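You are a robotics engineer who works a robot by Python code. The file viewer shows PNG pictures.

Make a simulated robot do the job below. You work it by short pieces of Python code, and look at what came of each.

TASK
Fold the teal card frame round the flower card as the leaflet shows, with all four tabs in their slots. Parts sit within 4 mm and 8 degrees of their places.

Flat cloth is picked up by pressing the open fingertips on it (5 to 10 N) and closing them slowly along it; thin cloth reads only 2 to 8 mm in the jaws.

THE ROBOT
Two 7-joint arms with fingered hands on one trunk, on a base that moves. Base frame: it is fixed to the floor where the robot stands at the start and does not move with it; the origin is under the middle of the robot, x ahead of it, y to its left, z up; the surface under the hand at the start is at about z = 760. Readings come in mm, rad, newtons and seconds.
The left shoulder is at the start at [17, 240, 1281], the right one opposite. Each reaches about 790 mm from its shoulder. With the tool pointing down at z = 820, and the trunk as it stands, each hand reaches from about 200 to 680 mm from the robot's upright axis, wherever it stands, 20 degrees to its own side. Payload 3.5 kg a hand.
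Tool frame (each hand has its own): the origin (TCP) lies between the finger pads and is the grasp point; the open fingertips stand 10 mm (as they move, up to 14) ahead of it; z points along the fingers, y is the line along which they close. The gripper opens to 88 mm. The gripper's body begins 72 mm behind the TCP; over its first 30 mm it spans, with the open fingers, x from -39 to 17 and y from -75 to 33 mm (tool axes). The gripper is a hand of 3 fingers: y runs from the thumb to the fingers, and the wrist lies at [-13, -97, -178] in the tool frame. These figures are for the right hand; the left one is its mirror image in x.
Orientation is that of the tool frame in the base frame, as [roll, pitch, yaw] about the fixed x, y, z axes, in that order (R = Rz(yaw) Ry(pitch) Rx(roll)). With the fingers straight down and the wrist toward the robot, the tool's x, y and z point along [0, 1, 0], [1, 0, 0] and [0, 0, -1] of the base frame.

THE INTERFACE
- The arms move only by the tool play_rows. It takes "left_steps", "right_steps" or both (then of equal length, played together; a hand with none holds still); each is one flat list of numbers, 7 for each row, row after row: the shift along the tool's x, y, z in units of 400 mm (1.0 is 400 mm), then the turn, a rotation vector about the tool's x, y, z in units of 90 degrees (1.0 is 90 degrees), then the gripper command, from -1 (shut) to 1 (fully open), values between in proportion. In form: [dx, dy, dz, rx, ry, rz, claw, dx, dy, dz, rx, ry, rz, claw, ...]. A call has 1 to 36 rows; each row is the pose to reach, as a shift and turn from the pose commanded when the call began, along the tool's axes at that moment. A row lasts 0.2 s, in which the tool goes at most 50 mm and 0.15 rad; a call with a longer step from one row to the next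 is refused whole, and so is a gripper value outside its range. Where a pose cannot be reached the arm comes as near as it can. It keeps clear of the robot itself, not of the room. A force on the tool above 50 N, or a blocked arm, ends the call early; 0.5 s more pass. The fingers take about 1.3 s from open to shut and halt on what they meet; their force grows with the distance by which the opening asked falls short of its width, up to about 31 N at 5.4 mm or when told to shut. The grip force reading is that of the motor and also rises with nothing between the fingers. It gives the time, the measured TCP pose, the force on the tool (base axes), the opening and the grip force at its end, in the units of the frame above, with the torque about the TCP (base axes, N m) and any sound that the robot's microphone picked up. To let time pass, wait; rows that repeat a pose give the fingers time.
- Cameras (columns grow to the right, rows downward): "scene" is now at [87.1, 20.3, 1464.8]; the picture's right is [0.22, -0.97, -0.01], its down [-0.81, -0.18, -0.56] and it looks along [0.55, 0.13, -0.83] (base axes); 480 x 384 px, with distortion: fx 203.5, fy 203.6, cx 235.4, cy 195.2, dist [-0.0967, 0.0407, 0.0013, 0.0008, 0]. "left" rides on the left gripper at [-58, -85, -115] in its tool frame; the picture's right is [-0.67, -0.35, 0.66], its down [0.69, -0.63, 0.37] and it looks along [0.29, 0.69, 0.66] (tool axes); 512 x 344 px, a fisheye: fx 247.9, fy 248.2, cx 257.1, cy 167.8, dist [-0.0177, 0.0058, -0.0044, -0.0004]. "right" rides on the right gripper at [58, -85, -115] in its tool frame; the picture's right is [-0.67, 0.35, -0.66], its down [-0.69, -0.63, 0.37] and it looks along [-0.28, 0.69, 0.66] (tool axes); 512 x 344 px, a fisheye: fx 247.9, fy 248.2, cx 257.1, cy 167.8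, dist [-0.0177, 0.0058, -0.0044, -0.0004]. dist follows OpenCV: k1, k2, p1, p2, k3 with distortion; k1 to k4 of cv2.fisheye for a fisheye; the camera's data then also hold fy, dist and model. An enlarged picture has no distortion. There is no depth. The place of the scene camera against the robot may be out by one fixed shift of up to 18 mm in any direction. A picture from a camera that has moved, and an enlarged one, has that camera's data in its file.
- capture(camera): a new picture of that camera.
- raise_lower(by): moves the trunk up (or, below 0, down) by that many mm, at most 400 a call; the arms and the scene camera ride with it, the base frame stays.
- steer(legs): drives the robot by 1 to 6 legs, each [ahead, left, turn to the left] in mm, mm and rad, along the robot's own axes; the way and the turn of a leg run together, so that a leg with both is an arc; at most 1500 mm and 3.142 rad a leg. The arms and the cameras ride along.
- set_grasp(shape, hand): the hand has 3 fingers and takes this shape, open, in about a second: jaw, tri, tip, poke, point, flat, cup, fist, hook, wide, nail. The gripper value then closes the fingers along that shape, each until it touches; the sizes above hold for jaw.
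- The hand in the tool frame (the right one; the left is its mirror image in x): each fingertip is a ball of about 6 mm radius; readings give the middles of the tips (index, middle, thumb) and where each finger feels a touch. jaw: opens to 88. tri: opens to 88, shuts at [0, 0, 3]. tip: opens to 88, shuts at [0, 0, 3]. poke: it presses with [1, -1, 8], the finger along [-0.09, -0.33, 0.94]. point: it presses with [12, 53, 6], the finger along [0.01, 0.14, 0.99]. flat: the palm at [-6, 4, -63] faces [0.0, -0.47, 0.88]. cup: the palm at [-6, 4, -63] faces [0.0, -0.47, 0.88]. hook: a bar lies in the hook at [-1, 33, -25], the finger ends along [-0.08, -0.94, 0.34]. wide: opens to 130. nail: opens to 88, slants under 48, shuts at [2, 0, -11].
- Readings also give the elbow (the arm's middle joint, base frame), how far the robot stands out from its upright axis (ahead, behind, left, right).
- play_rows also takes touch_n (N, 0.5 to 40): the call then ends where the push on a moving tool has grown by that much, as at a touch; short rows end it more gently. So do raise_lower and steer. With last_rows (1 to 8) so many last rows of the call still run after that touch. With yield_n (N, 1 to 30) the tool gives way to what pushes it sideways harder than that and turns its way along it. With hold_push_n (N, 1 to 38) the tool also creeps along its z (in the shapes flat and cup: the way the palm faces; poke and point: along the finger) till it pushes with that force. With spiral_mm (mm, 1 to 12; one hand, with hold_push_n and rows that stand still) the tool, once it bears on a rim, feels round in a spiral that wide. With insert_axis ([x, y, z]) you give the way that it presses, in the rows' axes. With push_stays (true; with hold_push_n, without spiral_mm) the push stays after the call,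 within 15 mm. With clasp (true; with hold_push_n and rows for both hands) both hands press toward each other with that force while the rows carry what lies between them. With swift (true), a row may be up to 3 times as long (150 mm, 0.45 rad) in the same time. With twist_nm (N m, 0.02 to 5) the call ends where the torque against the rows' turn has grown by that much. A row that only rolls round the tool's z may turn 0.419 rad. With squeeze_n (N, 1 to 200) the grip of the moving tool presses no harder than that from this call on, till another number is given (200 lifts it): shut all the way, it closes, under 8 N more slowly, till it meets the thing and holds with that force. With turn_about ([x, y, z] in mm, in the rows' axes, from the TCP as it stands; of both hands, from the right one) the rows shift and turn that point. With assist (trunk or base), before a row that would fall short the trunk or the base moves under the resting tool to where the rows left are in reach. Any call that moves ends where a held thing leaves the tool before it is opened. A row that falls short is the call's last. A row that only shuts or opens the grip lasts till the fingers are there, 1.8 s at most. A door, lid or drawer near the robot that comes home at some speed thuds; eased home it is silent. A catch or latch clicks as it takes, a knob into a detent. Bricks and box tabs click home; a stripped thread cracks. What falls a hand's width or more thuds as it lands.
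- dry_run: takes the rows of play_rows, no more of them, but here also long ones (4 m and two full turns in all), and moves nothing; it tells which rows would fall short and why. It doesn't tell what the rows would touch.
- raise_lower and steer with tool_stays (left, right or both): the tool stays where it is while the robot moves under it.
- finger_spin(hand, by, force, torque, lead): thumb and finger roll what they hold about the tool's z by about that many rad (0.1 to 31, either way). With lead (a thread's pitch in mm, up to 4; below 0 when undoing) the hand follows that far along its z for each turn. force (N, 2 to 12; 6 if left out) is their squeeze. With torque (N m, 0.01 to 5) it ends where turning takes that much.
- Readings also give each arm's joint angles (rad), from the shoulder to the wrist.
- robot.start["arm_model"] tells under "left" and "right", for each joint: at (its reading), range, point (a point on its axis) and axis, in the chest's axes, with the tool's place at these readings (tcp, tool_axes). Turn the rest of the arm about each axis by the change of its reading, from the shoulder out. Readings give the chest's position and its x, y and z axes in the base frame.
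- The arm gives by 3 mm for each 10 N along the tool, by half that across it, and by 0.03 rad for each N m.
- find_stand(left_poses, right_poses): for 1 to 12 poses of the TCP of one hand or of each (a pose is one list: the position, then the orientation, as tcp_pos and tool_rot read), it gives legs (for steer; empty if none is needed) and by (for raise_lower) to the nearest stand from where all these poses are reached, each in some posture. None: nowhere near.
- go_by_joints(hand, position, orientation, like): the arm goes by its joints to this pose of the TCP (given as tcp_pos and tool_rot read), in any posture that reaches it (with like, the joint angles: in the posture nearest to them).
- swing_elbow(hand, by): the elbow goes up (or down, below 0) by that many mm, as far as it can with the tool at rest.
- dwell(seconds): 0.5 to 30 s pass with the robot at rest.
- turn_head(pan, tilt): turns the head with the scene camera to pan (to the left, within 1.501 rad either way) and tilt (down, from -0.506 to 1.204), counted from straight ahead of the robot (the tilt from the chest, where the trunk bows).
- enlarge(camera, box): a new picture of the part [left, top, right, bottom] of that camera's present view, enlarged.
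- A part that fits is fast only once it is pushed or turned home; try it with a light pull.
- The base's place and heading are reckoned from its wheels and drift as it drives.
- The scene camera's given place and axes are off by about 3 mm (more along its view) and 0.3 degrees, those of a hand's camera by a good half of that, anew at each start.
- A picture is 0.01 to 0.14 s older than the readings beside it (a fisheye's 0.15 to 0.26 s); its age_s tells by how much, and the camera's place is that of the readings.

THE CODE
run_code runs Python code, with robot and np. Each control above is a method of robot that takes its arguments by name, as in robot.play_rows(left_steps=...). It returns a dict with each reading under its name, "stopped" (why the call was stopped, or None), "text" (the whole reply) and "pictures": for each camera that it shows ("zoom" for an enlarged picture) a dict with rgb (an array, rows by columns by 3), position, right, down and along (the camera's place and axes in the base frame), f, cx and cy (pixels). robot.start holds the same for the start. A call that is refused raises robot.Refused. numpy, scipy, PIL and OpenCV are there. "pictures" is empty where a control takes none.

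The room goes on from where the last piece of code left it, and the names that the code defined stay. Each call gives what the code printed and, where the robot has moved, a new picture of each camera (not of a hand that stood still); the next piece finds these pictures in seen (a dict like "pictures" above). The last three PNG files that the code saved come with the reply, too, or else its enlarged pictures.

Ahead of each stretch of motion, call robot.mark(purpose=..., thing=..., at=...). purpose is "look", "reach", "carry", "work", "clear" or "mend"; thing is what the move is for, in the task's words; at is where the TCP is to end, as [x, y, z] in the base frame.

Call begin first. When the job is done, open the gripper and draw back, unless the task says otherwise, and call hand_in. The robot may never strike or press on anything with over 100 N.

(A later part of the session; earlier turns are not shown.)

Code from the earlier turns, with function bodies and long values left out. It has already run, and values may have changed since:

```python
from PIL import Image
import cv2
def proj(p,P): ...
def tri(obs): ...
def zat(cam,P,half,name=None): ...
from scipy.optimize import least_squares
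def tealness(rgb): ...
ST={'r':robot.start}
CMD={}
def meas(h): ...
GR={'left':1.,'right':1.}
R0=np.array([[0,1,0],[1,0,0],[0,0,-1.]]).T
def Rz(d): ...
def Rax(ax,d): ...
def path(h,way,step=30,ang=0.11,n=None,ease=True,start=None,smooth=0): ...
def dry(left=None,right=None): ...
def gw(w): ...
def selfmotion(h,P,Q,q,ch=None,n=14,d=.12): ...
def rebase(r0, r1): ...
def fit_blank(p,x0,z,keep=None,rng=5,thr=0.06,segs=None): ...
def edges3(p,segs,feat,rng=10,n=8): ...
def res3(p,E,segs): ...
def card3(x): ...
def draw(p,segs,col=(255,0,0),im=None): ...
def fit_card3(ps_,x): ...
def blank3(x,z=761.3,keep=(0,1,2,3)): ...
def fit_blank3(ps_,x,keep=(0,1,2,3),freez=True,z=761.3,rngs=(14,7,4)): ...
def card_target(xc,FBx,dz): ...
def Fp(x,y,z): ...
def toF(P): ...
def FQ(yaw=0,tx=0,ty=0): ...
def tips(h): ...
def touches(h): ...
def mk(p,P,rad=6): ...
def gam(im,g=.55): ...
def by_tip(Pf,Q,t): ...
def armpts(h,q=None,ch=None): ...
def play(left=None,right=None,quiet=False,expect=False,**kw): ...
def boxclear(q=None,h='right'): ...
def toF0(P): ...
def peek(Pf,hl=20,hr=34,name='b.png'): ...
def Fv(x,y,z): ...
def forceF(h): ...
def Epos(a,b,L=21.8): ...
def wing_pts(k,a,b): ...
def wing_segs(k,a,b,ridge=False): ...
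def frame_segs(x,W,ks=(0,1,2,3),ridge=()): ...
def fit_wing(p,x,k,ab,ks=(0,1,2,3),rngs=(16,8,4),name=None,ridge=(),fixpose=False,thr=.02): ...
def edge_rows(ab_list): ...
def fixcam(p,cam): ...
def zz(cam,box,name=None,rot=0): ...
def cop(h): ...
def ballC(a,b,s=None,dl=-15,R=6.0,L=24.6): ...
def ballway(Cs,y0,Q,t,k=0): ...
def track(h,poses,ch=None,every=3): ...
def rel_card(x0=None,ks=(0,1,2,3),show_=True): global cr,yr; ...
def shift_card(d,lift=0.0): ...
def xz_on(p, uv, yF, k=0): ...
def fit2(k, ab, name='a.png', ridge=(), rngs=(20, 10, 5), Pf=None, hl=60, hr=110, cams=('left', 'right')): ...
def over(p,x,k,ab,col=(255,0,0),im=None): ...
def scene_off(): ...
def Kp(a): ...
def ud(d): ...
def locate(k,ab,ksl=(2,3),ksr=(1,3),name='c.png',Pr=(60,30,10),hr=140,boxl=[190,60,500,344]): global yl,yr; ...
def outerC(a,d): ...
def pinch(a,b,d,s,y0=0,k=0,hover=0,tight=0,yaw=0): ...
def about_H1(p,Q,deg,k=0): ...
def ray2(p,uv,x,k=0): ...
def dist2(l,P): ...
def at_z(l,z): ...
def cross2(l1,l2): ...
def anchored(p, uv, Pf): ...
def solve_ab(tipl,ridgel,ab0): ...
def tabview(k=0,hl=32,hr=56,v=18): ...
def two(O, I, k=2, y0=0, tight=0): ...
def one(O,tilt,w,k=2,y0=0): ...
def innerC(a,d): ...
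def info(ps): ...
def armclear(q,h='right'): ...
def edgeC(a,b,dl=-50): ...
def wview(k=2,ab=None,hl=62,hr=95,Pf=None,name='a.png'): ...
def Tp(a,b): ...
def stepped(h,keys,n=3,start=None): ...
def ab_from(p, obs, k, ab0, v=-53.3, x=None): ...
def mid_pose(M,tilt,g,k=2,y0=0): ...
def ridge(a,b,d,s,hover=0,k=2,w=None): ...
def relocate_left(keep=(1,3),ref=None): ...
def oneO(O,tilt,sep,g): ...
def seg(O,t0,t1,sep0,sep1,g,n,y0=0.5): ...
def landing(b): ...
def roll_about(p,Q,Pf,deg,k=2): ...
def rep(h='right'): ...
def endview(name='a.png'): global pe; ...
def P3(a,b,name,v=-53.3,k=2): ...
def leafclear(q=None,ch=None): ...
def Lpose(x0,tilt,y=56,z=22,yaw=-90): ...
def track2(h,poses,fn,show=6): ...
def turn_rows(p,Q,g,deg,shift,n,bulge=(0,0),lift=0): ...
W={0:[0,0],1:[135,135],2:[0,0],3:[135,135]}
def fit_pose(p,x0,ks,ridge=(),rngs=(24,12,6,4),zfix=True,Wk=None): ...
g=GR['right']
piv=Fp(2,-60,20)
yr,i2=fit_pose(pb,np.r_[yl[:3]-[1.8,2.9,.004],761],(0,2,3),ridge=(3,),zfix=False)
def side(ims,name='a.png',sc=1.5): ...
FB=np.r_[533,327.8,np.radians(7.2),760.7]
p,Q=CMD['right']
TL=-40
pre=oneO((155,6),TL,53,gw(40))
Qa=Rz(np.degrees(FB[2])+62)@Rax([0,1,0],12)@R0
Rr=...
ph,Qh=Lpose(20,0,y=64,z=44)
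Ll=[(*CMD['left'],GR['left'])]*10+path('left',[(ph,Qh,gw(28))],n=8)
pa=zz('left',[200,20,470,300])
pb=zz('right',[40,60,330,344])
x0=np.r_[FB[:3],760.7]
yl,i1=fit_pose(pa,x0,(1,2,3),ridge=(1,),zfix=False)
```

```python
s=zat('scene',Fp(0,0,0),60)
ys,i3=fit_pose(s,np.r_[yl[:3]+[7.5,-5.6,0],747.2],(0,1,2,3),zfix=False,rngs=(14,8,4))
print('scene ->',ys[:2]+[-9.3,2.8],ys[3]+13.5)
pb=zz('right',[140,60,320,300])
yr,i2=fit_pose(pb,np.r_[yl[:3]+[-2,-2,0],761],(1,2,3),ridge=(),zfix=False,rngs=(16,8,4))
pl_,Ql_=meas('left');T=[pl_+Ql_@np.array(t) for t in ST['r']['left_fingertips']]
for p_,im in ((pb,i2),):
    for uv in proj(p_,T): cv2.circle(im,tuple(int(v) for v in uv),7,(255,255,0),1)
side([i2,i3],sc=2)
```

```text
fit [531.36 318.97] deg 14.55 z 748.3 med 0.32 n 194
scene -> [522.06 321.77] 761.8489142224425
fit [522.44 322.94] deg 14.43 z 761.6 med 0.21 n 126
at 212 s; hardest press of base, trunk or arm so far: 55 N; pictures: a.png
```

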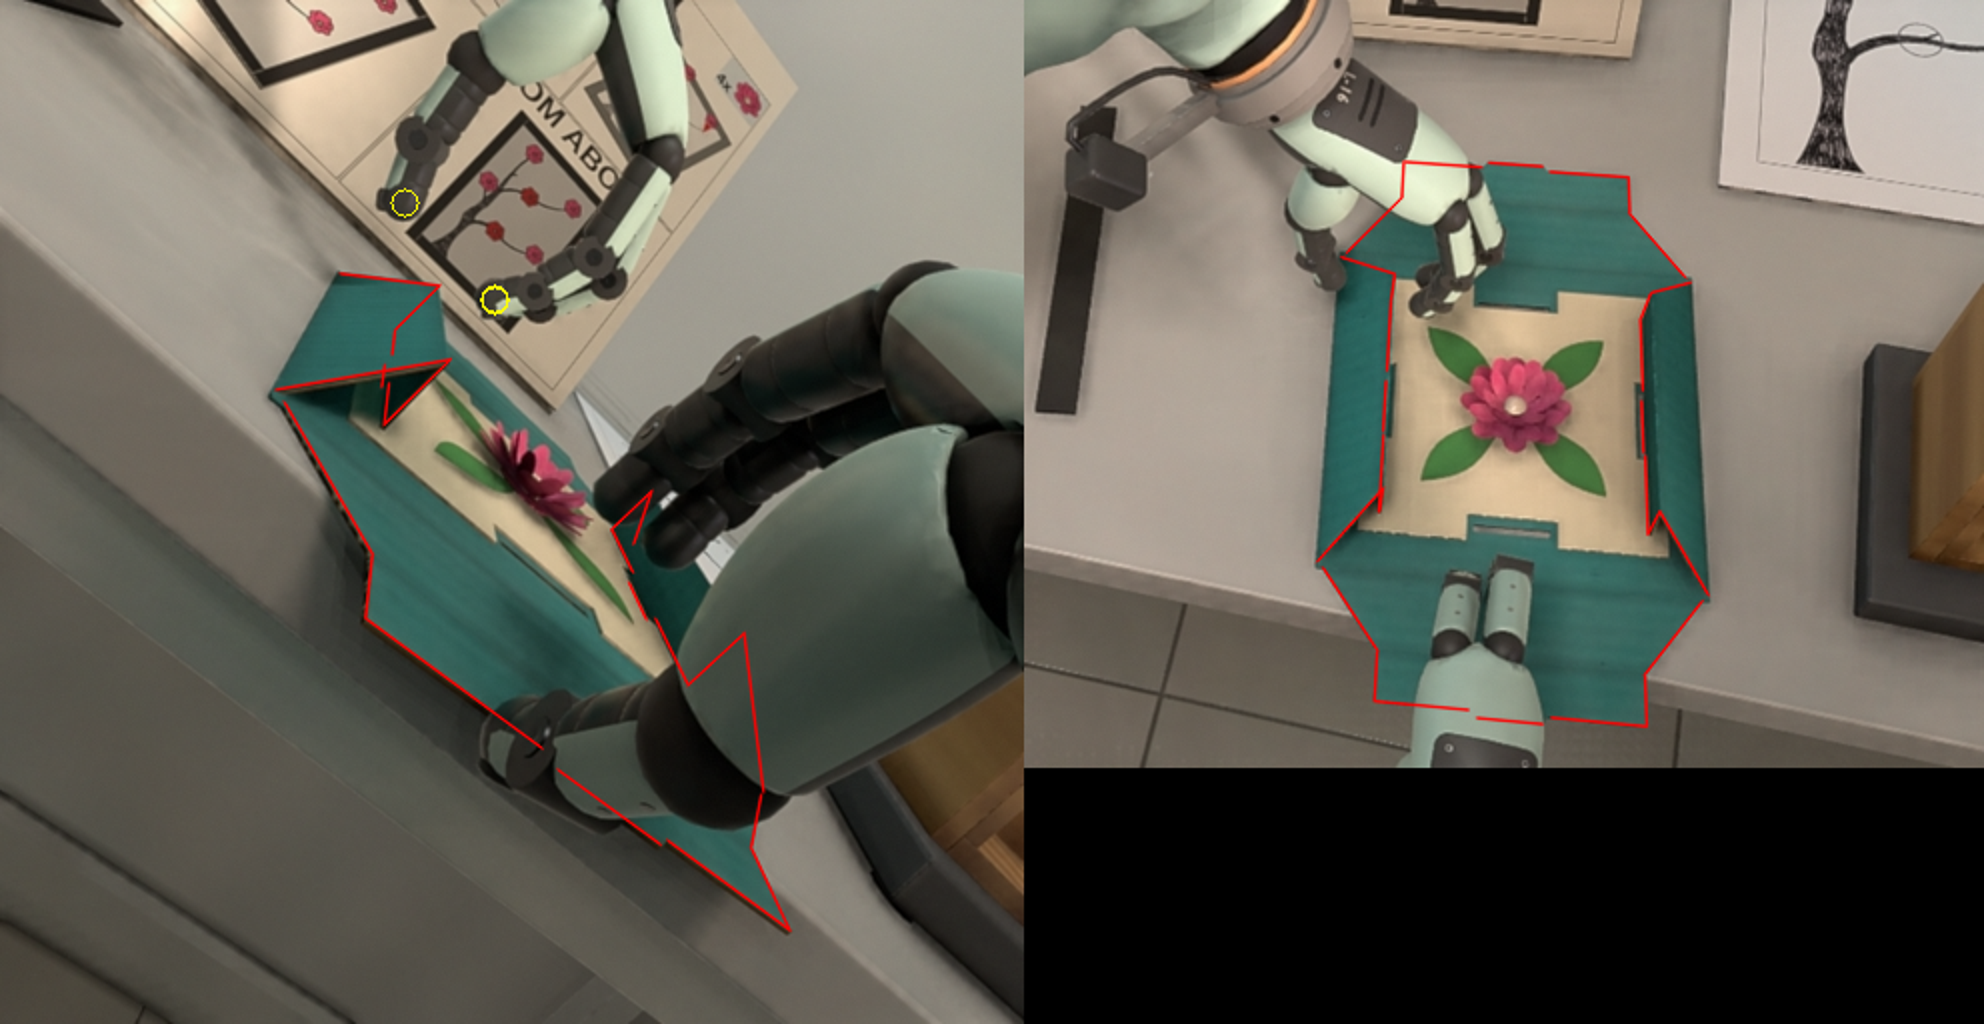

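```python
FB=np.r_[522.6,322.8,np.radians(14.4),760.7]
print(tips('right'),tips('left'))
ph,Qh=Lpose(20,0,y=61,z=25)
Ll=path('left',[(ph+[0,0,13],Qh,gw(26)),(ph,Qh,gw(24))],n=7)
Rr=path('right',[oneO((150,3),TL,53,gw(40)),oneO((144,-8),TL,53,gw(40)),oneO((130,-15),TL,53,gw(40))],n=7,smooth=.2)
track2('left',Ll,leafclear);track2('right',Rr,boxclear)
way=[(130,-15),tuple(ballC(10,4,17)),tuple(ballC(25,10,18)),tuple(ballC(45,20,19)),tuple(ballC(60,30,19)),tuple(ballC(72,42,19)),tuple(ballC(80,38,10)),tuple(ballC(88,32,2)),tuple(outerC(98,4)),tuple(outerC(112,7)),tuple(outerC(128,8))]
print(np.array(way))
tst=Rr+[oneO(O,TL,53,gw(40)) for O in way[1:]]+[oneO(way[-1],-50,53,gw(40))]+[oneO(way[-1],t,25,gw(12)) for t in (-30,-10,10,28)]
d=dry(left=Ll+[Ll[-1]]*(len(tst)-7),right=tst)
```

```text
[[-100.84   23.06   37.11]
 [-101.44    9.33   37.36]
 [-141.74   22.87    4.57]] [[31.16 43.02 37.31]
 [44.8  40.81 36.9 ]
 [40.37 82.71 38.8 ]]
left clear [47. 50. 53. 57. 60. 58. 56. 56.] min 47 margin 0.89 err 0.0 [ 0.85  0.5  -0.85  1.34  1.65 -1.21 -0.46]
right clear [214. 209. 204. 198. 194. 188. 184. 184.] min 184 margin 0.60 err 0.0 [ 0.22  0.41 -1.22  1.82 -0.74 -1.37  1.97]
[[130.   -15.  ]
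 [131.78   4.25]
 [129.55  19.98]
 [118.24  39.24]
 [103.75  49.27]
 [ 88.92  53.24]
 [ 87.12  46.28]
 [ 85.95  39.89]
 [ 82.38  31.48]
 [ 75.98  28.36]
 [ 69.11  25.39]]
every row is in reach
left fingertips at the last pose, as now bent (base frame): [[526.0, 365.0, 777.0], [539.0, 369.0, 777.0], [520.0, 406.0, 779.0]]
right fingertips at the last pose, as now bent (base frame): [[486.0, 320.0, 766.0], [490.0, 307.0, 765.0], [444.0, 304.0, 791.0]]
at 212 s; hardest press of base, trunk or arm so far: 55 N; pictures: scene
```

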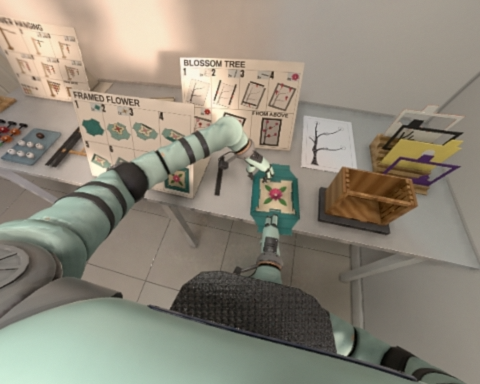

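```python
def oneY(O,tilt,sep,g,y):
    p,Q,g=oneO(O,tilt,sep,g);return (p+Fv(0,y,0),Q,g)
Rr=path('right',[oneY((151,5),TL,53,gw(40),19),oneY((150,-3),TL,53,gw(40),8),oneY((144,-10),TL,53,gw(40),2),oneO((130,-15.5),TL,53,gw(40))],n=9,smooth=.15)
Ll=path('left',[(ph+[0,0,13],Qh,gw(26)),(ph,Qh,gw(24))],n=7)+[(ph,Qh,gw(14)),(ph,Qh,gw(0))]
robot.mark(purpose='reach',thing='left wing of the teal card frame (the other hand holds the frame by its ridge)',at=list(Rr[-1][0]))
r=play(left=Ll,right=Rr,squeeze_n=8)
rep('left');print(tips('right'),touches('right'))
```

```text
left tcp [526.1 386.2 781.7] err [-0.7  -0.66 -2.7 ] rot err 0.007 F [0.9, 0.9, 1.0] w 7.1 gf 0.1
right tcp [414.4 296.8 763.4] err [0.17 0.79 0.17] rot err 0.007 F [0.6, 0.4, -0.6] w 37.4 gf 0.1
t 213.8 stopped None ['left_touch: [[-5.4, 4.2, 4.1], [9.1, 3.7, 3.5], [-0.7, -8.2, 6.4]]', "left joints allow a turn about the tool's z of: [1.222, -2.269]", "right joints allow a turn about the tool's z of: [0.698, -2.793]", 'hardest press of base, trunk or arm so far: 55 N', 'stops so far: 2']
box clearance 183
[]
[[13.56 51.35 19.94]
 [28.16 51.17 18.24]
 [19.15 72.75 19.78]]
[[13.76 56.36 18.17]
 [28.26 56.87 18.78]
 [18.45 68.78 15.95]]
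(array([1.1 , 0.65]), 1.0) 7.1 0.1
[[ -89.64    6.99   17.28]
 [ -88.59   -6.71   17.53]
 [-130.12    1.91  -15.39]] []
at 214 s; hardest press of base, trunk or arm so far: 55 N; pictures: scene, right, left
```

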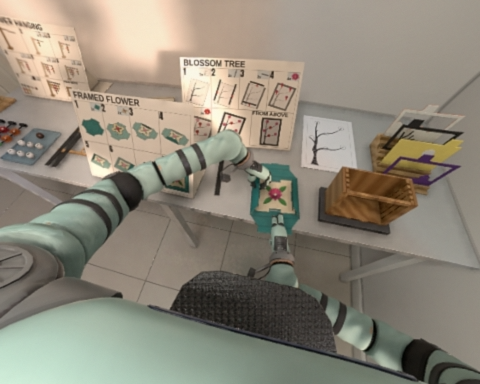

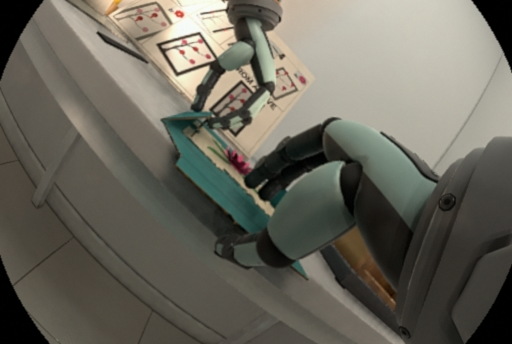

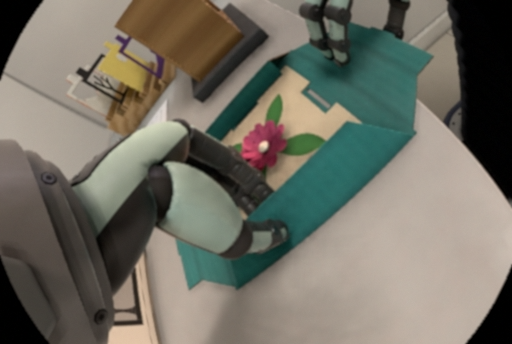

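```python
p,Q=CMD['left']
robot.mark(purpose='work',thing='teal card frame (hold it down)',at=list(p))
r=play(left=[(p,Q,gw(0))]*4,hold_push_n=11,push_stays=True,insert_axis=list(Q.T@[0,0,-1]),squeeze_n=8)
rep('left')
pa=zz('left',[180,10,450,300]);pb=zz('right',[130,70,320,300])
yl,i1=fit_pose(pa,np.r_[yl[:4]],(1,2,3),ridge=(1,),zfix=False,rngs=(14,8,4))
yr,i2=fit_pose(pb,np.r_[yr[:4]],(1,2,3),zfix=False,rngs=(14,8,4))
s=zat('scene',Fp(0,0,0),60);ys,i3=fit_pose(s,ys,(0,1,2,3),zfix=False,rngs=(10,6,4))
side([i1,i2])
```

```text
left tcp [525.7 386.3 779.3] err [0. 0. 0.] rot err 0.000 F [-0.8, 2.7, 11.1] w 6.5 gf 5.0
t 214.7 stopped None ['left_touch: [[-5.1, 3.7, 3.2], [8.6, 3.7, 3.1], [0.1, -8.6, 4.8]]', "left joints allow a turn about the tool's z of: [1.222, -2.269]", 'hardest press of base, trunk or arm so far: 55 N', 'stops so far: 2']
box clearance 184
[]
[[14.21 52.15 16.53]
 [27.81 52.76 16.87]
 [18.89 71.55 17.57]]
[[13.7  57.05 16.67]
 [27.4  57.06 16.79]
 [18.9  69.37 15.16]]
(array([-0.1 ,  2.81]), 11.1) 6.5 5.0
fit [524.69 327.55] deg 14.58 z 765.6 med 0.43 n 126
fit [522.21 323.1 ] deg 14.35 z 761.5 med 0.23 n 134
fit [530.75 321.11] deg 14.71 z 748.2 med 0.43 n 197
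at 215 s; hardest press of base, trunk or arm so far: 55 N; pictures: scene, a.png
```

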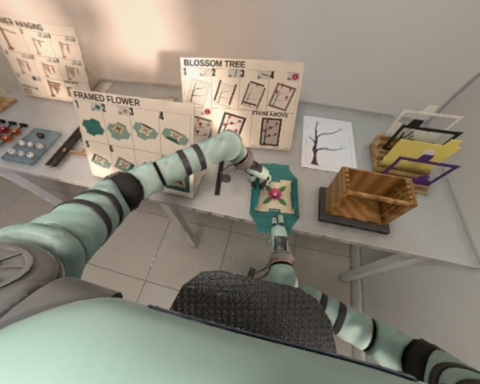

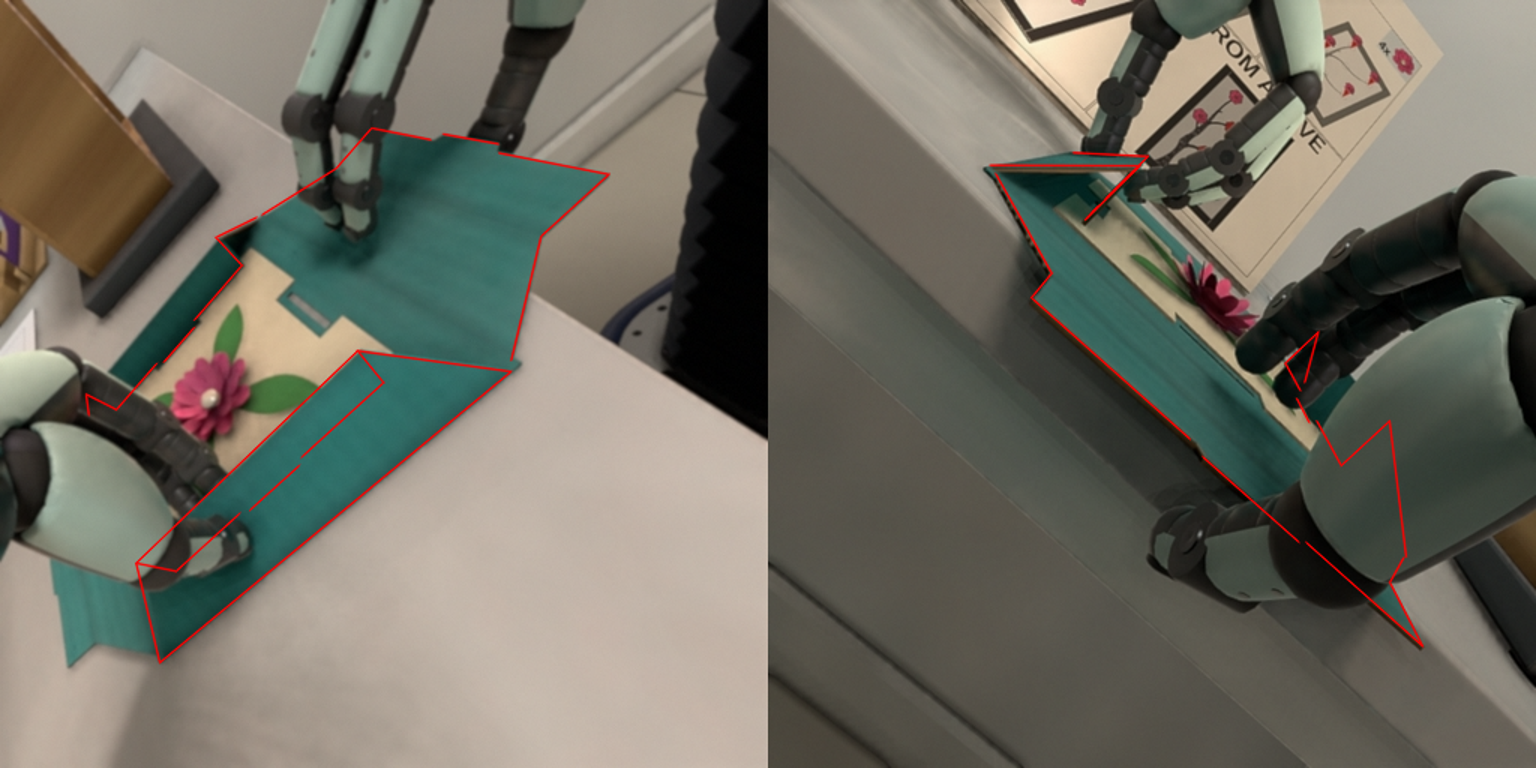

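```python
FB=np.r_[522.3,323.5,np.radians(14.4),760.7]
keys=[oneO(O,TL if i<7 else TL-1.2*(i-6),53,gw(40)) for i,O in enumerate(way[1:],1)]
Rr=path('right',keys,n=24,smooth=.05)
track2('right',Rr,boxclear)
robot.mark(purpose='work',thing='left wing of the teal card frame',at=list(Rr[-1][0]))
r=play(right=Rr,squeeze_n=6)
rep()
def wfit(ab,k=2,x=None,box=None,rngs=(24,12,6),ridge=True,cam='left',half=75,Pf=(-65,10,25)):
    p=zat(cam,Fp(*Pf),half);x=yl if x is None else x;y=np.array(ab,float)
    sg=lambda y: frame_segs(x,{k:y},(k,),(k,) if ridge else ())
    for rng in rngs:
        E=edges3(p,sg(y),tealness(p['rgb']),rng);E=E[E[:,3]>.02]
        so=least_squares(lambda v: np.r_[res3(p,E,sg(v)),(v-np.array(ab))*.004],y,loss='cauchy',f_scale=.4);y=so.x
    print(cam,'H1 %.1f H2 %.1f med %.2f n %d'%(y[0],y[1],np.median(np.abs(so.fun[:-2])),len(E)),'tab',Tp(*y))
    return y,draw(p,sg(y),im=gam(p['rgb'],.7))
ab,i1=wfit([128,20],ridge=False,half=90,Pf=(-60,10,32));ab2,i2=wfit(ab,x=yr,cam='right',half=130,ridge=False)
side([i1,i2])
```

```text
right clear [184. 185. 181. 168. 153. 151. 145.] min 145 margin 0.51 err 0.0 [ 0.35  0.39 -1.15  1.81 -0.69 -1.33  1.91]
right tcp [469.8 311.5 805.1] err [-1.48  0.07 -0.49] rot err 0.007 F [-1.3, 0.3, 0.9] w 39.6 gf 0.1
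t 219.9 stopped None ['left_touch: [[-4.8, 3.9, 3.2], [8.7, 4.4, 3.3], [0.4, -7.9, 5.1]]', 'right_touch: [-, -, [4.3, -29.8, 9.8]]', "right joints allow a turn about the tool's z of: [0.873, -2.793]", 'hardest press of base, trunk or arm so far: 55 N', 'stops so far: 2']
box clearance 145
[]
[[-34.04   6.37  61.24]
 [-32.35  -7.03  61.03]
 [-70.78   1.52  24.99]]
[[-68.22   5.85  17.84]]
(array([-1.18,  0.61]), 0.9) 39.6 0.1
left H1 125.0 H2 -3.0 med 0.39 n 56 tab [47.34 49.52]
right H1 129.4 H2 -2.4 med 0.25 n 47 tab [43.5  46.74]
at 220 s; hardest press of base, trunk or arm so far: 55 N; pictures: scene, right, a.png
```

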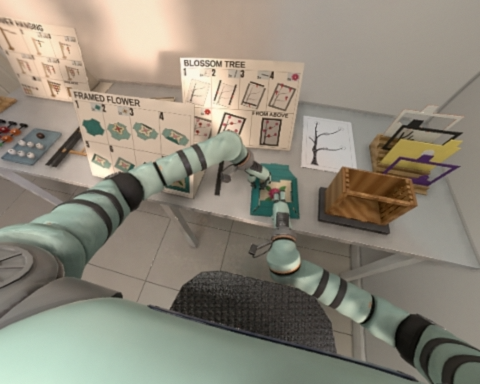

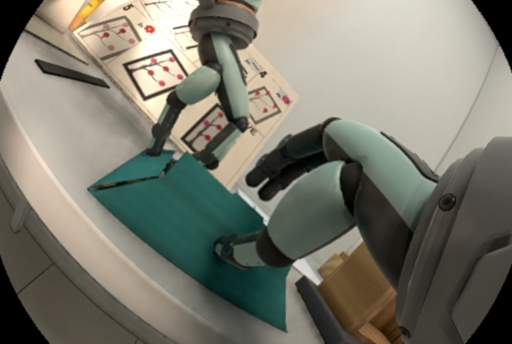

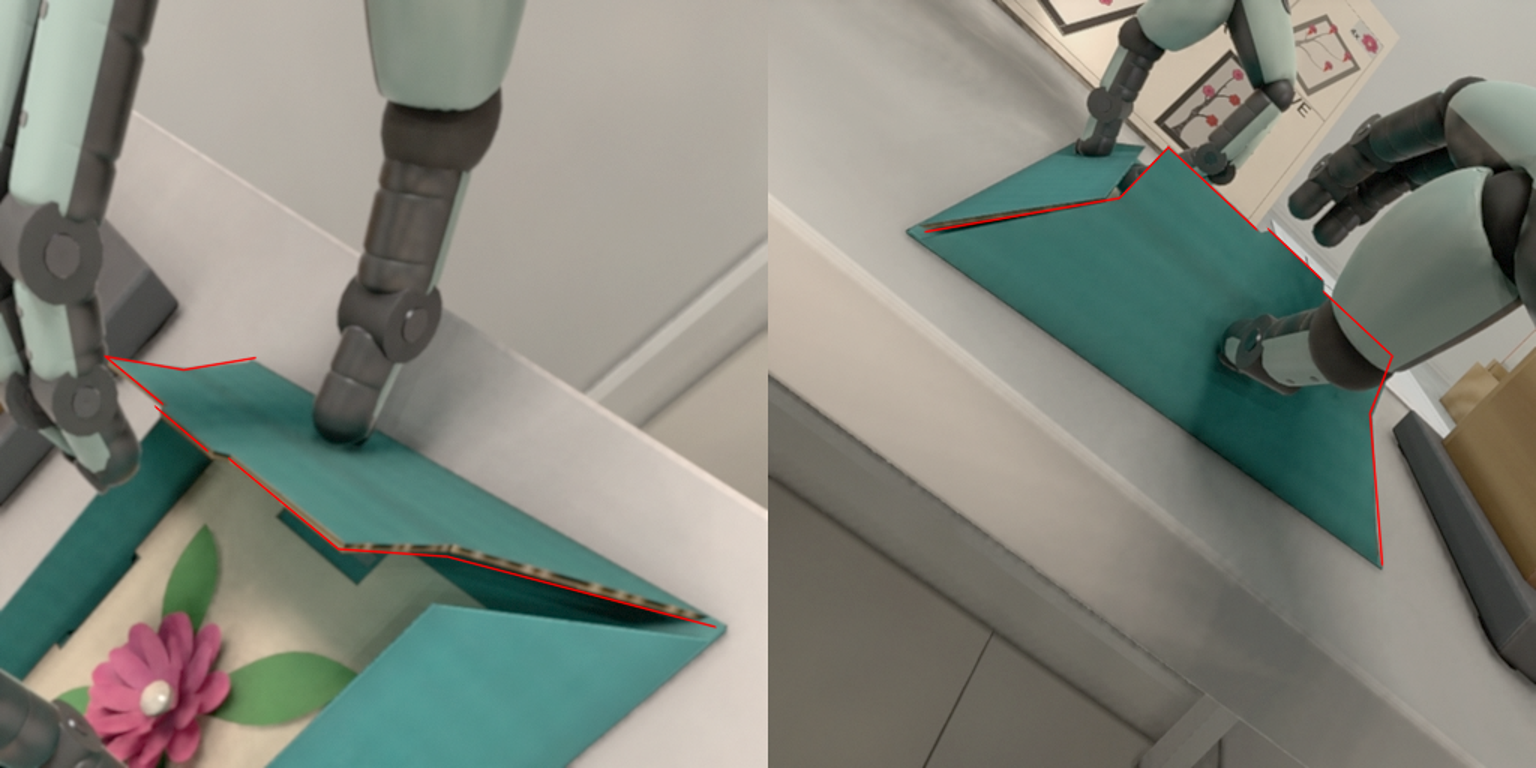

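```python
pz=zat('left',Fp(-50,5,45),45);Image.fromarray(gam(pz['rgb'],.7)).resize((1024,1024),Image.BICUBIC).save('a.png')
pzr=zat('right',Fp(-50,0,45),60);Image.fromarray(gam(pzr['rgb'],.6)).resize((1024,1024),Image.BICUBIC).save('b.png')
T=tips('right');print(T)
print(proj(pz,[Fp(*t) for t in T])*2,proj(pzr,[Fp(*t) for t in T])*2)
print(toF(pz['position']),toF(pzr['position']))
```

```text
[[-34.04   6.37  61.24]
 [-32.35  -7.03  61.03]
 [-70.78   1.52  24.99]]
[[175.72 621.  ]
 [ 96.02 573.87]
 [814.11 505.81]] [[580.97 209.79]
 [675.57 305.8 ]
 [362.52 748.56]]
[-37.28 144.31 136.  ] [-195.18   59.04   66.87]
at 220 s; hardest press of base, trunk or arm so far: 55 N; pictures: a.png, b.png
```

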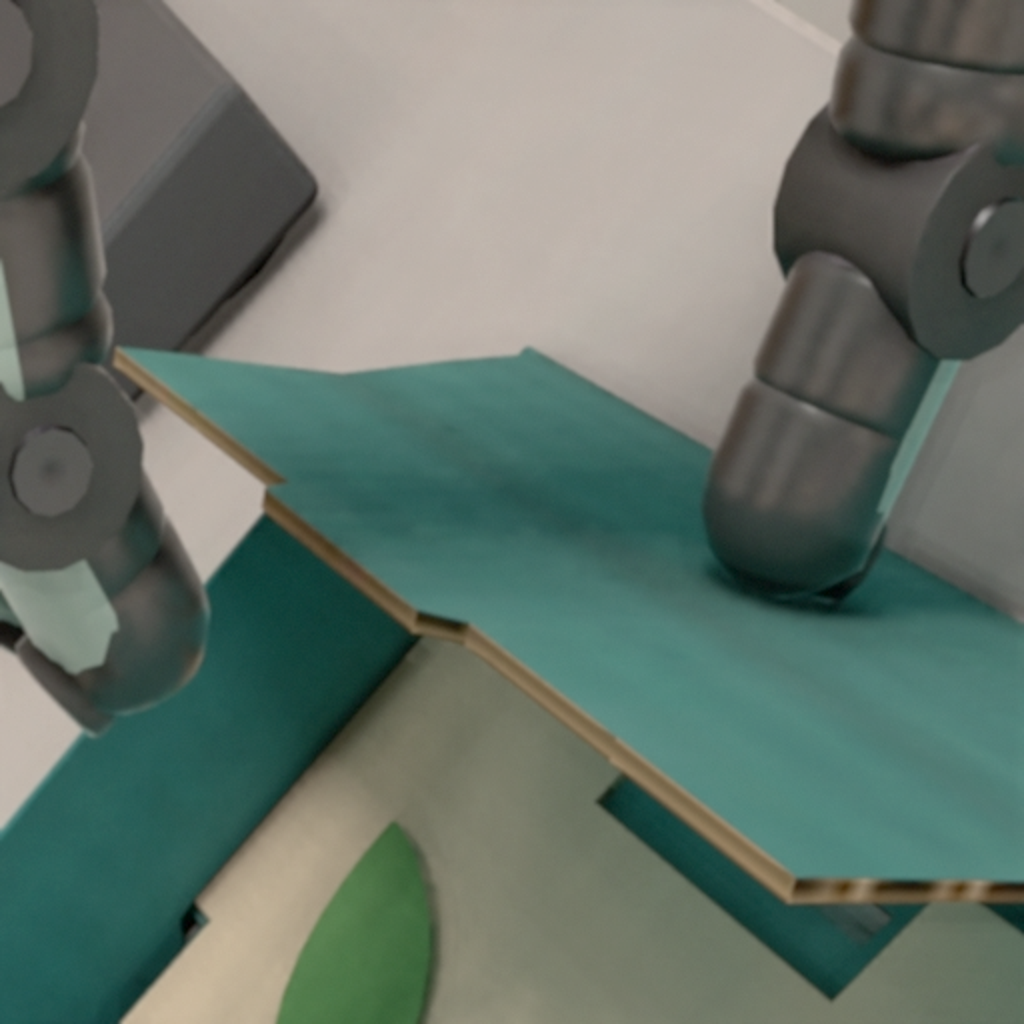

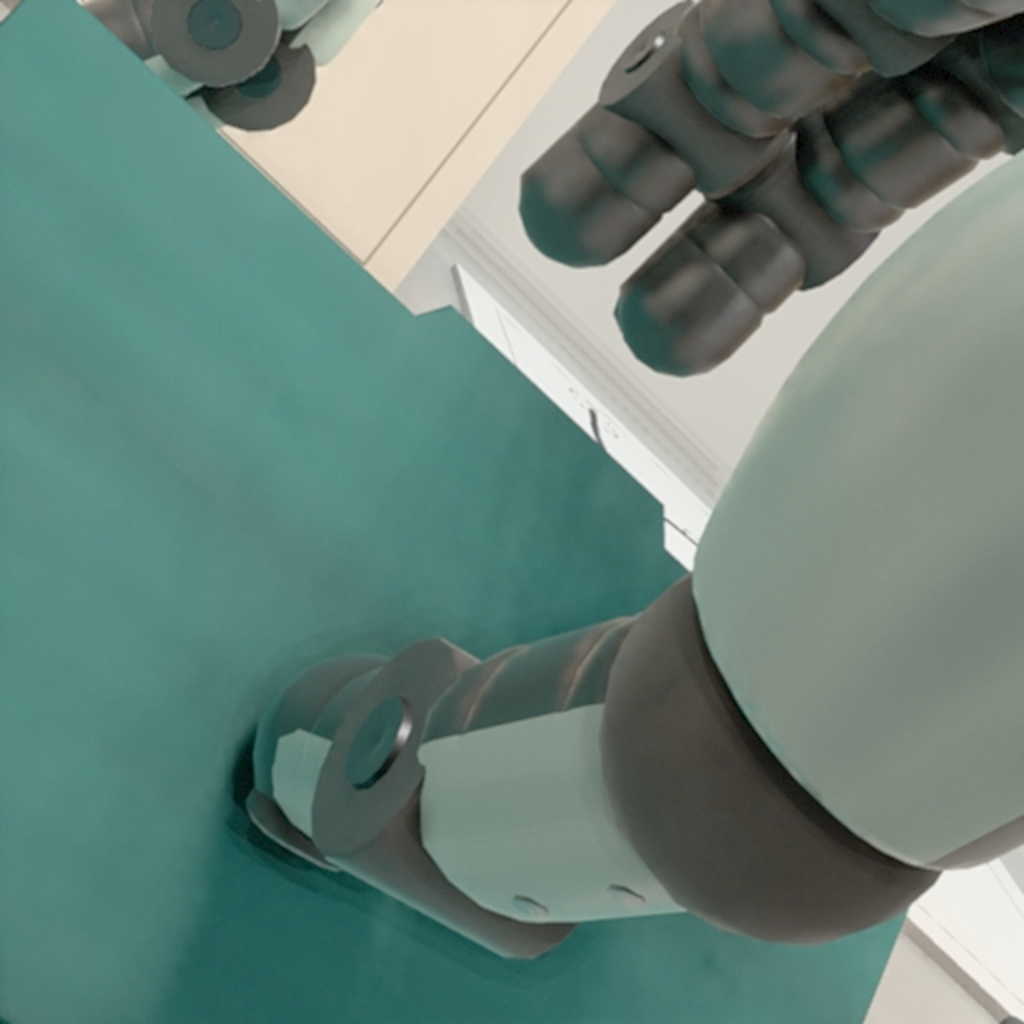

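```python
ol=np.array([-35,7.]);orr=np.array([4,-1.5])
for ul,ur in (((417,613),(450,306)),((268,490),(664,505))):
    X,res=tri([(pz,(np.array(ul)-ol)/2),(pzr,(np.array(ur)-orr)/2)]);print(toF(X),res)
for ul,ur in (((128,628),(583,203)),((793,513),(350,745))):
    X,res=tri([(pz,(np.array(ul)-ol)/2),(pzr,(np.array(ur)-orr)/2)]);print('ball',toF(X),res)
info([(*CMD['right'],GR['right']),(*meas('right'),GR['right'])])
```

```text
[-46.83  12.35  49.05] [0.67 0.67]
[-46.83 -13.34  49.13] [0.58 0.58]
ball [-33.45   6.52  61.7 ] [0.29 0.29]
ball [-71.3    2.65  24.68] [0.18 0.18]
    [-52.42   1.    46.19] tilt -45 w 40.0
    [-53.83   1.43  45.7 ] tilt -44 w 40.0
at 220 s; hardest press of base, trunk or arm so far: 55 N; pictures: none, as the robot has not moved
```

```python
O=np.array([69.3,25.4])
k1=oneY(O,-52.8,44,gw(31),-.7);k2=oneY(O,-52.8,38.5,gw(22.5),-.7)
Rr=path('right',[k1],n=5)+path('right',[k2],n=3,start=k1,ease=False)+[k2]
track2('right',Rr,boxclear)
r=play(right=Rr,squeeze_n=3)
rep()
pz=zat('left',Fp(-52,5,42),45);Image.fromarray(gam(pz['rgb'],.7)).resize((1024,1024),Image.BICUBIC).save('a.png')
```

```text
right clear [146. 148. 150. 151. 152. 152. 153. 153. 153. 153.] min 146 margin 0.72 err 0.0 [ 0.33  0.39 -1.21  1.72 -0.9  -1.36  2.1 ]
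right tcp [464.4 309.1 801.9] err [ 0.34  0.24 -0.05] rot err 0.005 F [-0.6, -0.7, 1.2] w 25.5 gf 3.4
t 222.5 stopped None ['left_touch: [[-5.1, 4.3, 2.9], [8.7, 3.5, 3.4], [0.8, -9.2, 4.5]]', 'right_touch: [-, -, [3.3, -17.1, 9.1]]', "right joints allow a turn about the tool's z of: [1.047, -2.793]", 'hardest press of base, trunk or arm so far: 55 N', 'stops so far: 2']
box clearance 155
[]
[[-46.83   6.49  54.49]
 [-45.62  -8.92  54.76]
 [-67.91   0.21  28.92]]
[[-62.82   3.82  23.4 ]]
(array([-0.76, -0.53]), 1.2) 25.5 3.4
at 223 s; hardest press of base, trunk or arm so far: 55 N; pictures: scene, right, a.png
```

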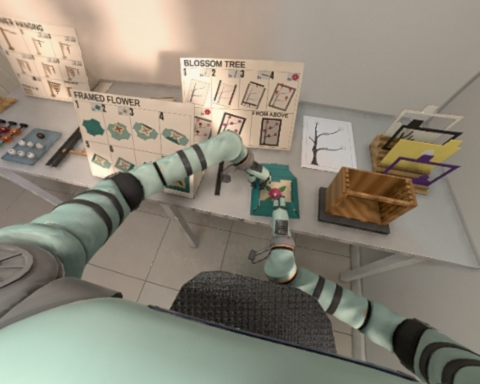

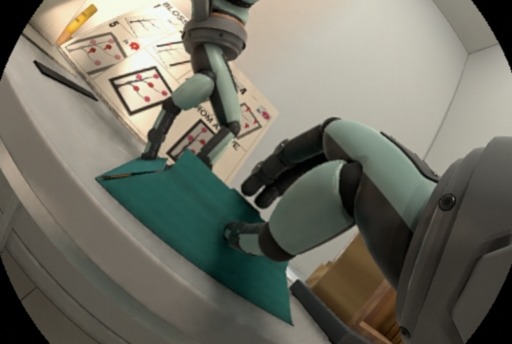

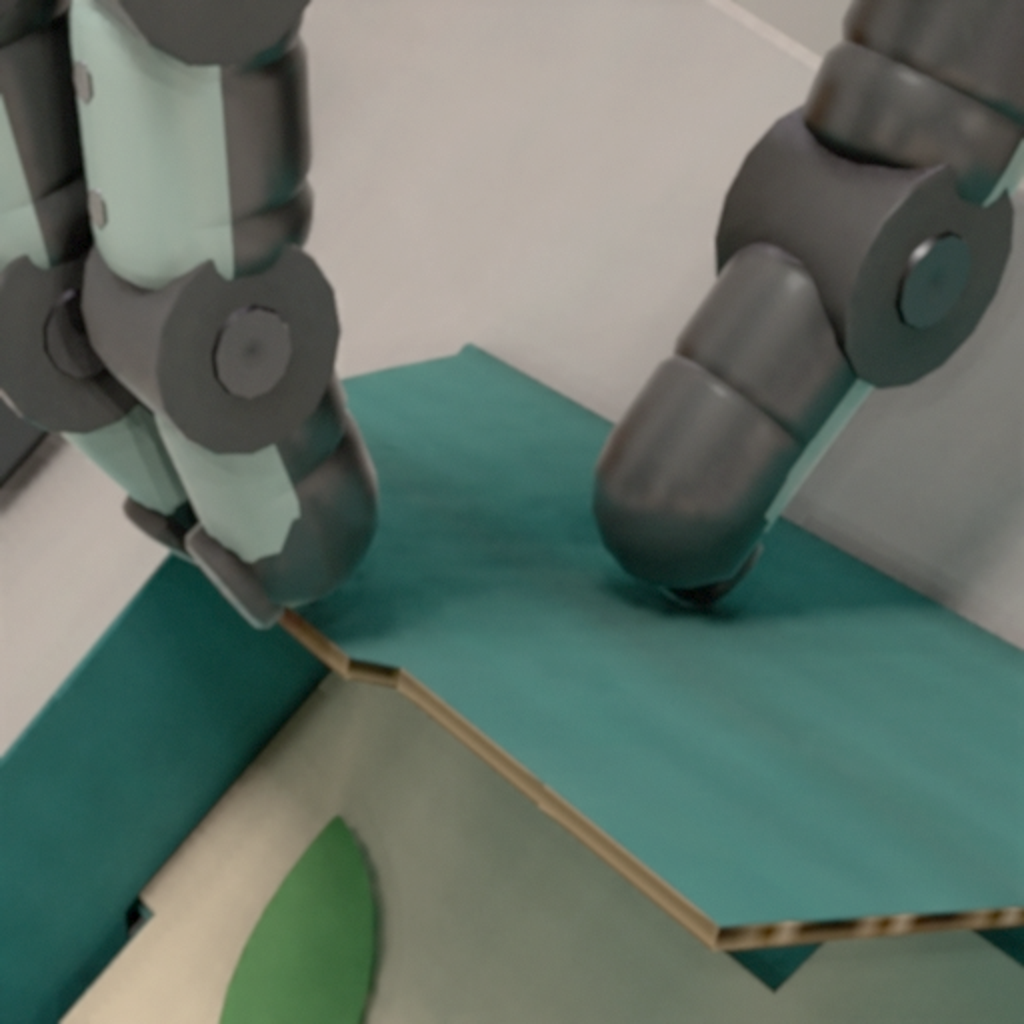

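```python
p,Q=CMD['right'];g=GR['right'];th=tips('right')[2]
Rr=[]
for a in np.r_[.08,.2,.35,.5,.65,.8,.92,1]:
    p1,Q1=roll_about(p,Q,th,34*a);Rr.append((p1+Fv(-.9,0,-1.0)*a,Q1,g))
info([Rr[-1]]);track2('right',Rr,boxclear)
try: r=play(right=Rr,squeeze_n=4)
except RuntimeError as e: print(e)
rep()
ab,i1=wfit([127,40],ridge=False,half=70,Pf=(-55,15,28));side([i1],sc=2)
```

```text
[-54.67   0.3   34.82] tilt -19 w 22.5
right clear [152. 149. 145. 141. 136. 131. 127. 124. 124.] min 124 margin 0.60 err 0.0 [ 0.37  0.33 -0.95  1.92  0.01 -1.49  1.5 ]
right tcp [469.1 311.3 794.8] err [-0.17  1.11  0.58] rot err 0.008 F [2.0, 0.2, 1.7] w 23.9 gf 0.0
t 224.6 stopped None ['left_touch: [[-4.9, 4.0, 2.8], [9.6, 4.5, 3.1], [1.0, -7.8, 5.2]]', 'right_touch: [-, [-11.1, 14.7, 9.2], [-0.4, -14.0, 6.0]]', "right joints allow a turn about the tool's z of: [0.698, -3.316]", 'hardest press of base, trunk or arm so far: 55 N', 'stops so far: 2']
box clearance 124
[]
[[-37.31   7.26  37.76]
 [-37.28  -7.94  38.38]
 [-70.97   0.91  27.46]]
[[-37.63  -9.59  31.38]
 [-65.87   1.04  25.19]]
(array([ 1.99, -0.3 ]), 1.7) 23.9 0.0
left H1 119.3 H2 60.7 med 0.44 n 52 tab [38.66 30.47]
at 225 s; hardest press of base, trunk or arm so far: 55 N; pictures: scene, right, a.png
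```

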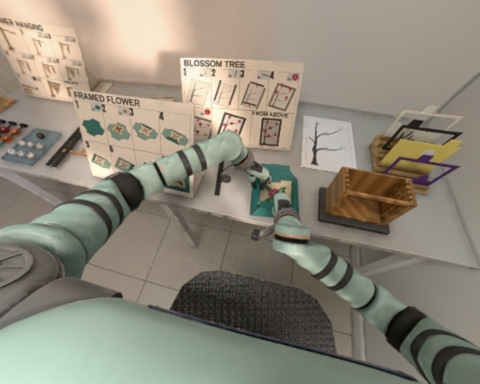

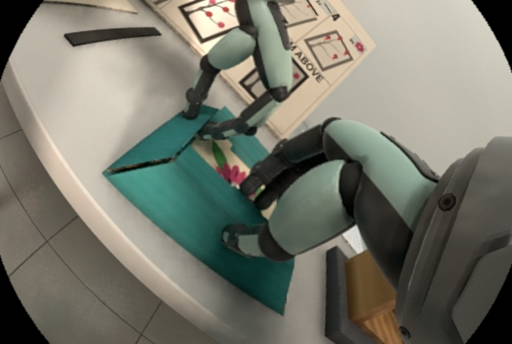

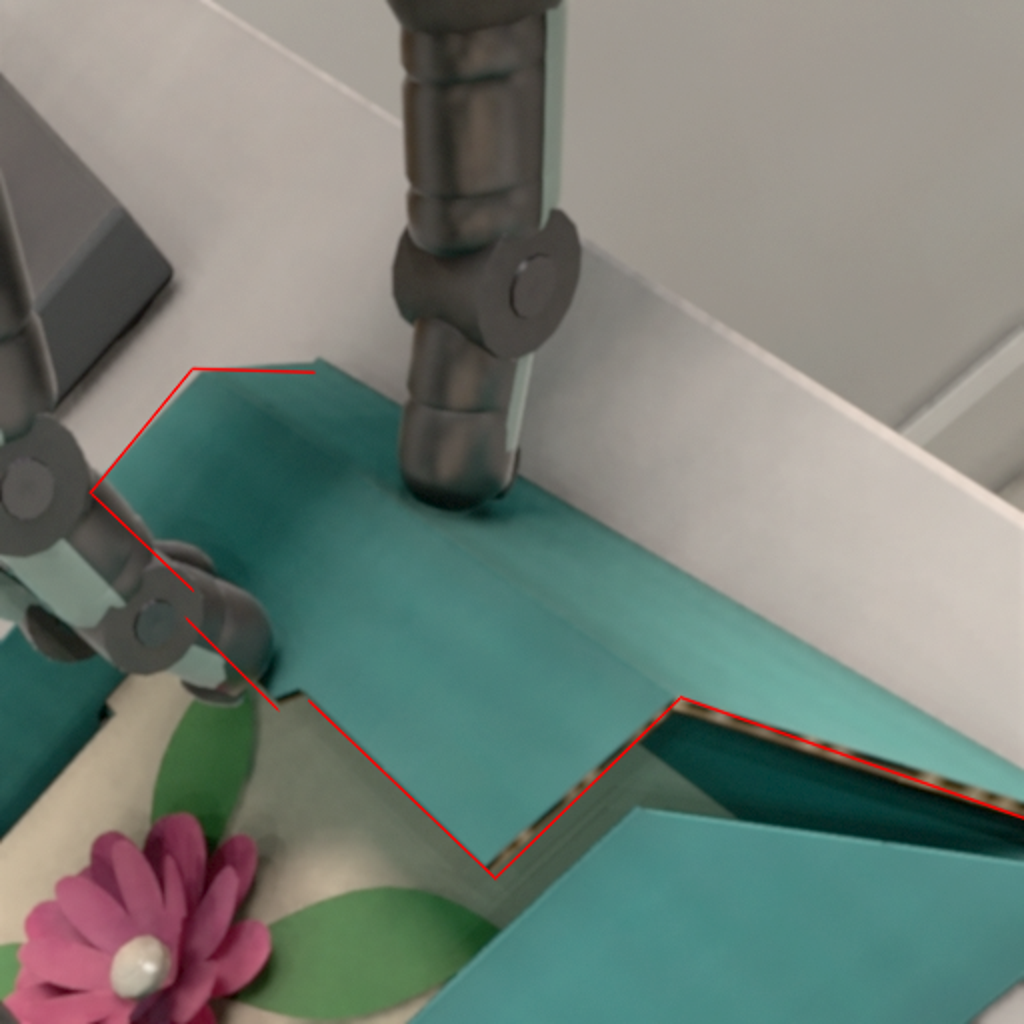

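```python
g=gw(12.5)
kk=oneY((72.6,24.6),-4,25.2,g,-1.2)
Rr=[(p_,Q_,g) for p_,Q_,_ in path('right',[kk],n=6)]+[kk]
info([(*CMD['right'],GR['right']),kk])
try: r=play(right=Rr,squeeze_n=7)
except RuntimeError as e: print(e)
rep()
ab,i1=wfit([120,85],ridge=False,half=70,Pf=(-55,15,24));side([i1],sc=2)
```

```text
[-54.67   0.3   34.82] tilt -19 w 22.5
    [-60.24  -0.2   28.47] tilt -4 w 12.5
right tcp [462.9 308.7 789.2] err [-1.1   0.37  1.33] rot err 0.009 F [-0.2, 2.0, 2.0] w 19.6 gf 7.0
t 226.3 stopped None ['left_touch: [[-5.1, 3.5, 2.1], [9.2, 5.3, 3.4], [0.3, -7.5, 5.0]]', 'right_touch: [[7.1, 13.9, 8.8], [-12.0, 13.2, 10.7], [0.8, -10.5, 4.1]]', "right joints allow a turn about the tool's z of: [0.524, -3.84]", 'hardest press of base, trunk or arm so far: 55 N', 'stops so far: 2']
box clearance 110
[]
[[-46.57   6.49  27.88]
 [-45.26  -8.6   26.76]
 [-74.88   0.4   28.82]]
[[-46.8    7.63  21.97]
 [-47.32 -11.45  19.89]
 [-71.43   1.24  25.04]]
(array([0.3 , 1.99]), 2.0) 19.6 7.0
left H1 110.6 H2 95.3 med 0.54 n 51 tab [45.84 21.88]
at 226 s; hardest press of base, trunk or arm so far: 55 N; pictures: scene, right, a.png
```

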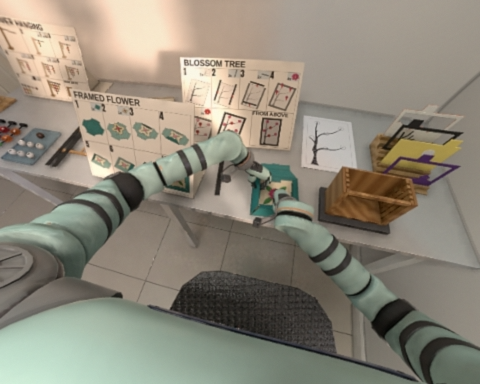

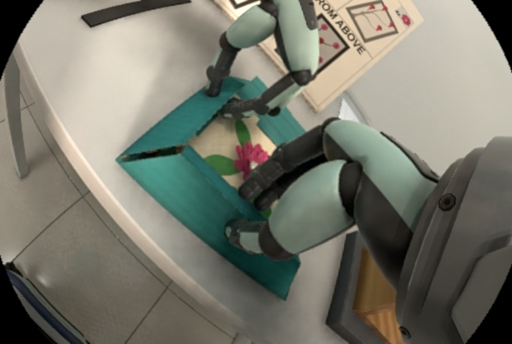

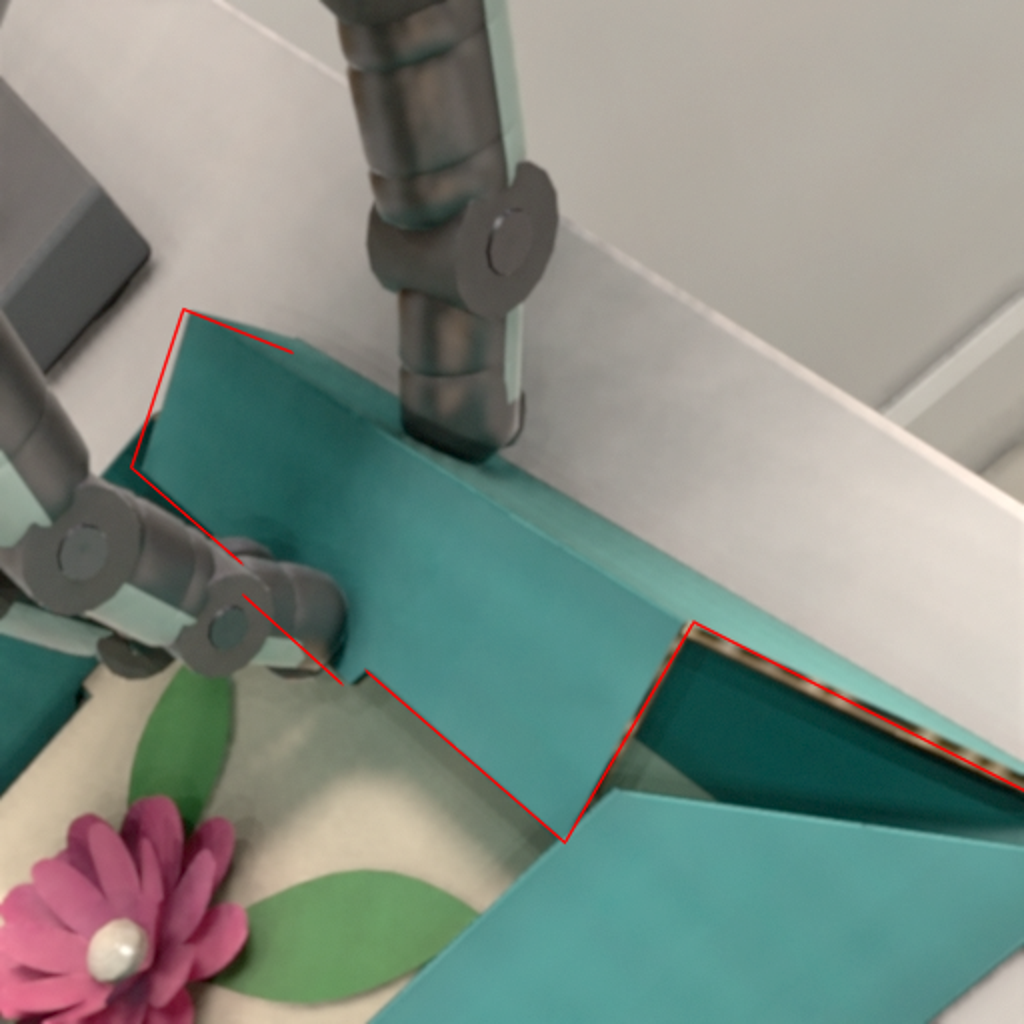

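```python
O=np.array([73.3,25.0]);Y=-1.2
ka=oneY((74,26),-27,35,gw(23.5),Y);kb=oneY(O,-27,24.6,gw(12.5),Y);kc=oneY(O,-4,24.6,gw(12.5),Y)
Rr=[(p_,Q_,ka[2]) for p_,Q_,_ in path('right',[ka],n=5)]+path('right',[kb],n=3,start=ka,ease=False)+path('right',[kc],n=6,start=kb)
info(Rr[4:8]+Rr[-1:])
try: r=play(right=Rr,squeeze_n=5)
except RuntimeError as e: print(e)
rep()
ab,i1=wfit([119,95],ridge=False,half=70,Pf=(-55,15,24));side([i1],sc=2)
```

```text
[-59.77  -0.2   36.62] tilt -27 w 23.5
    [-61.08  -0.2   35.5 ] tilt -27 w 19.8
    [-62.39  -0.2   34.38] tilt -27 w 16.2
    [-63.7   -0.2   33.26] tilt -27 w 12.5
    [-61.24  -0.2   28.85] tilt -4 w 12.5
right tcp [462.7 308.7 789.1] err [-0.03  0.7   0.29] rot err 0.050 F [1.0, 0.3, 0.8] w 14.1 gf 0.1
t 230.1 stopped stopped in row 14 (right hand): the held thing left the tool; the commanded pose is now the measured one ['left_touch: [[-4.8, 5.6, 3.8], [8.7, 4.5, 2.7], [-0.5, -8.0, 4.6]]', 'right_touch: [-, [-12.7, 11.5, 9.1], -]', "right joints allow a turn about the tool's z of: [0.524, -3.84]", 'hardest press of base, trunk or arm so far: 55 N', 'stops so far: 2', 'stopped in row 14 (right hand): the held thing left the tool; the commanded pose is now the measured one']
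box clearance 110
STOP: stopped in row 14 (right hand): the held thing left the tool; the commanded pose is now the measured one
[]
[[-48.15   5.45  27.78]
 [-48.55  -8.55  27.05]
 [-74.68   0.75  27.45]]
[[-49.24 -12.11  21.36]]
(array([1.04, 0.04]), 0.8) 14.1 0.1
left H1 129.5 H2 93.9 med 0.27 n 41 tab [40.37 10.15]
at 230 s; hardest press of base, trunk or arm so far: 55 N; pictures: scene, right, a.png
```

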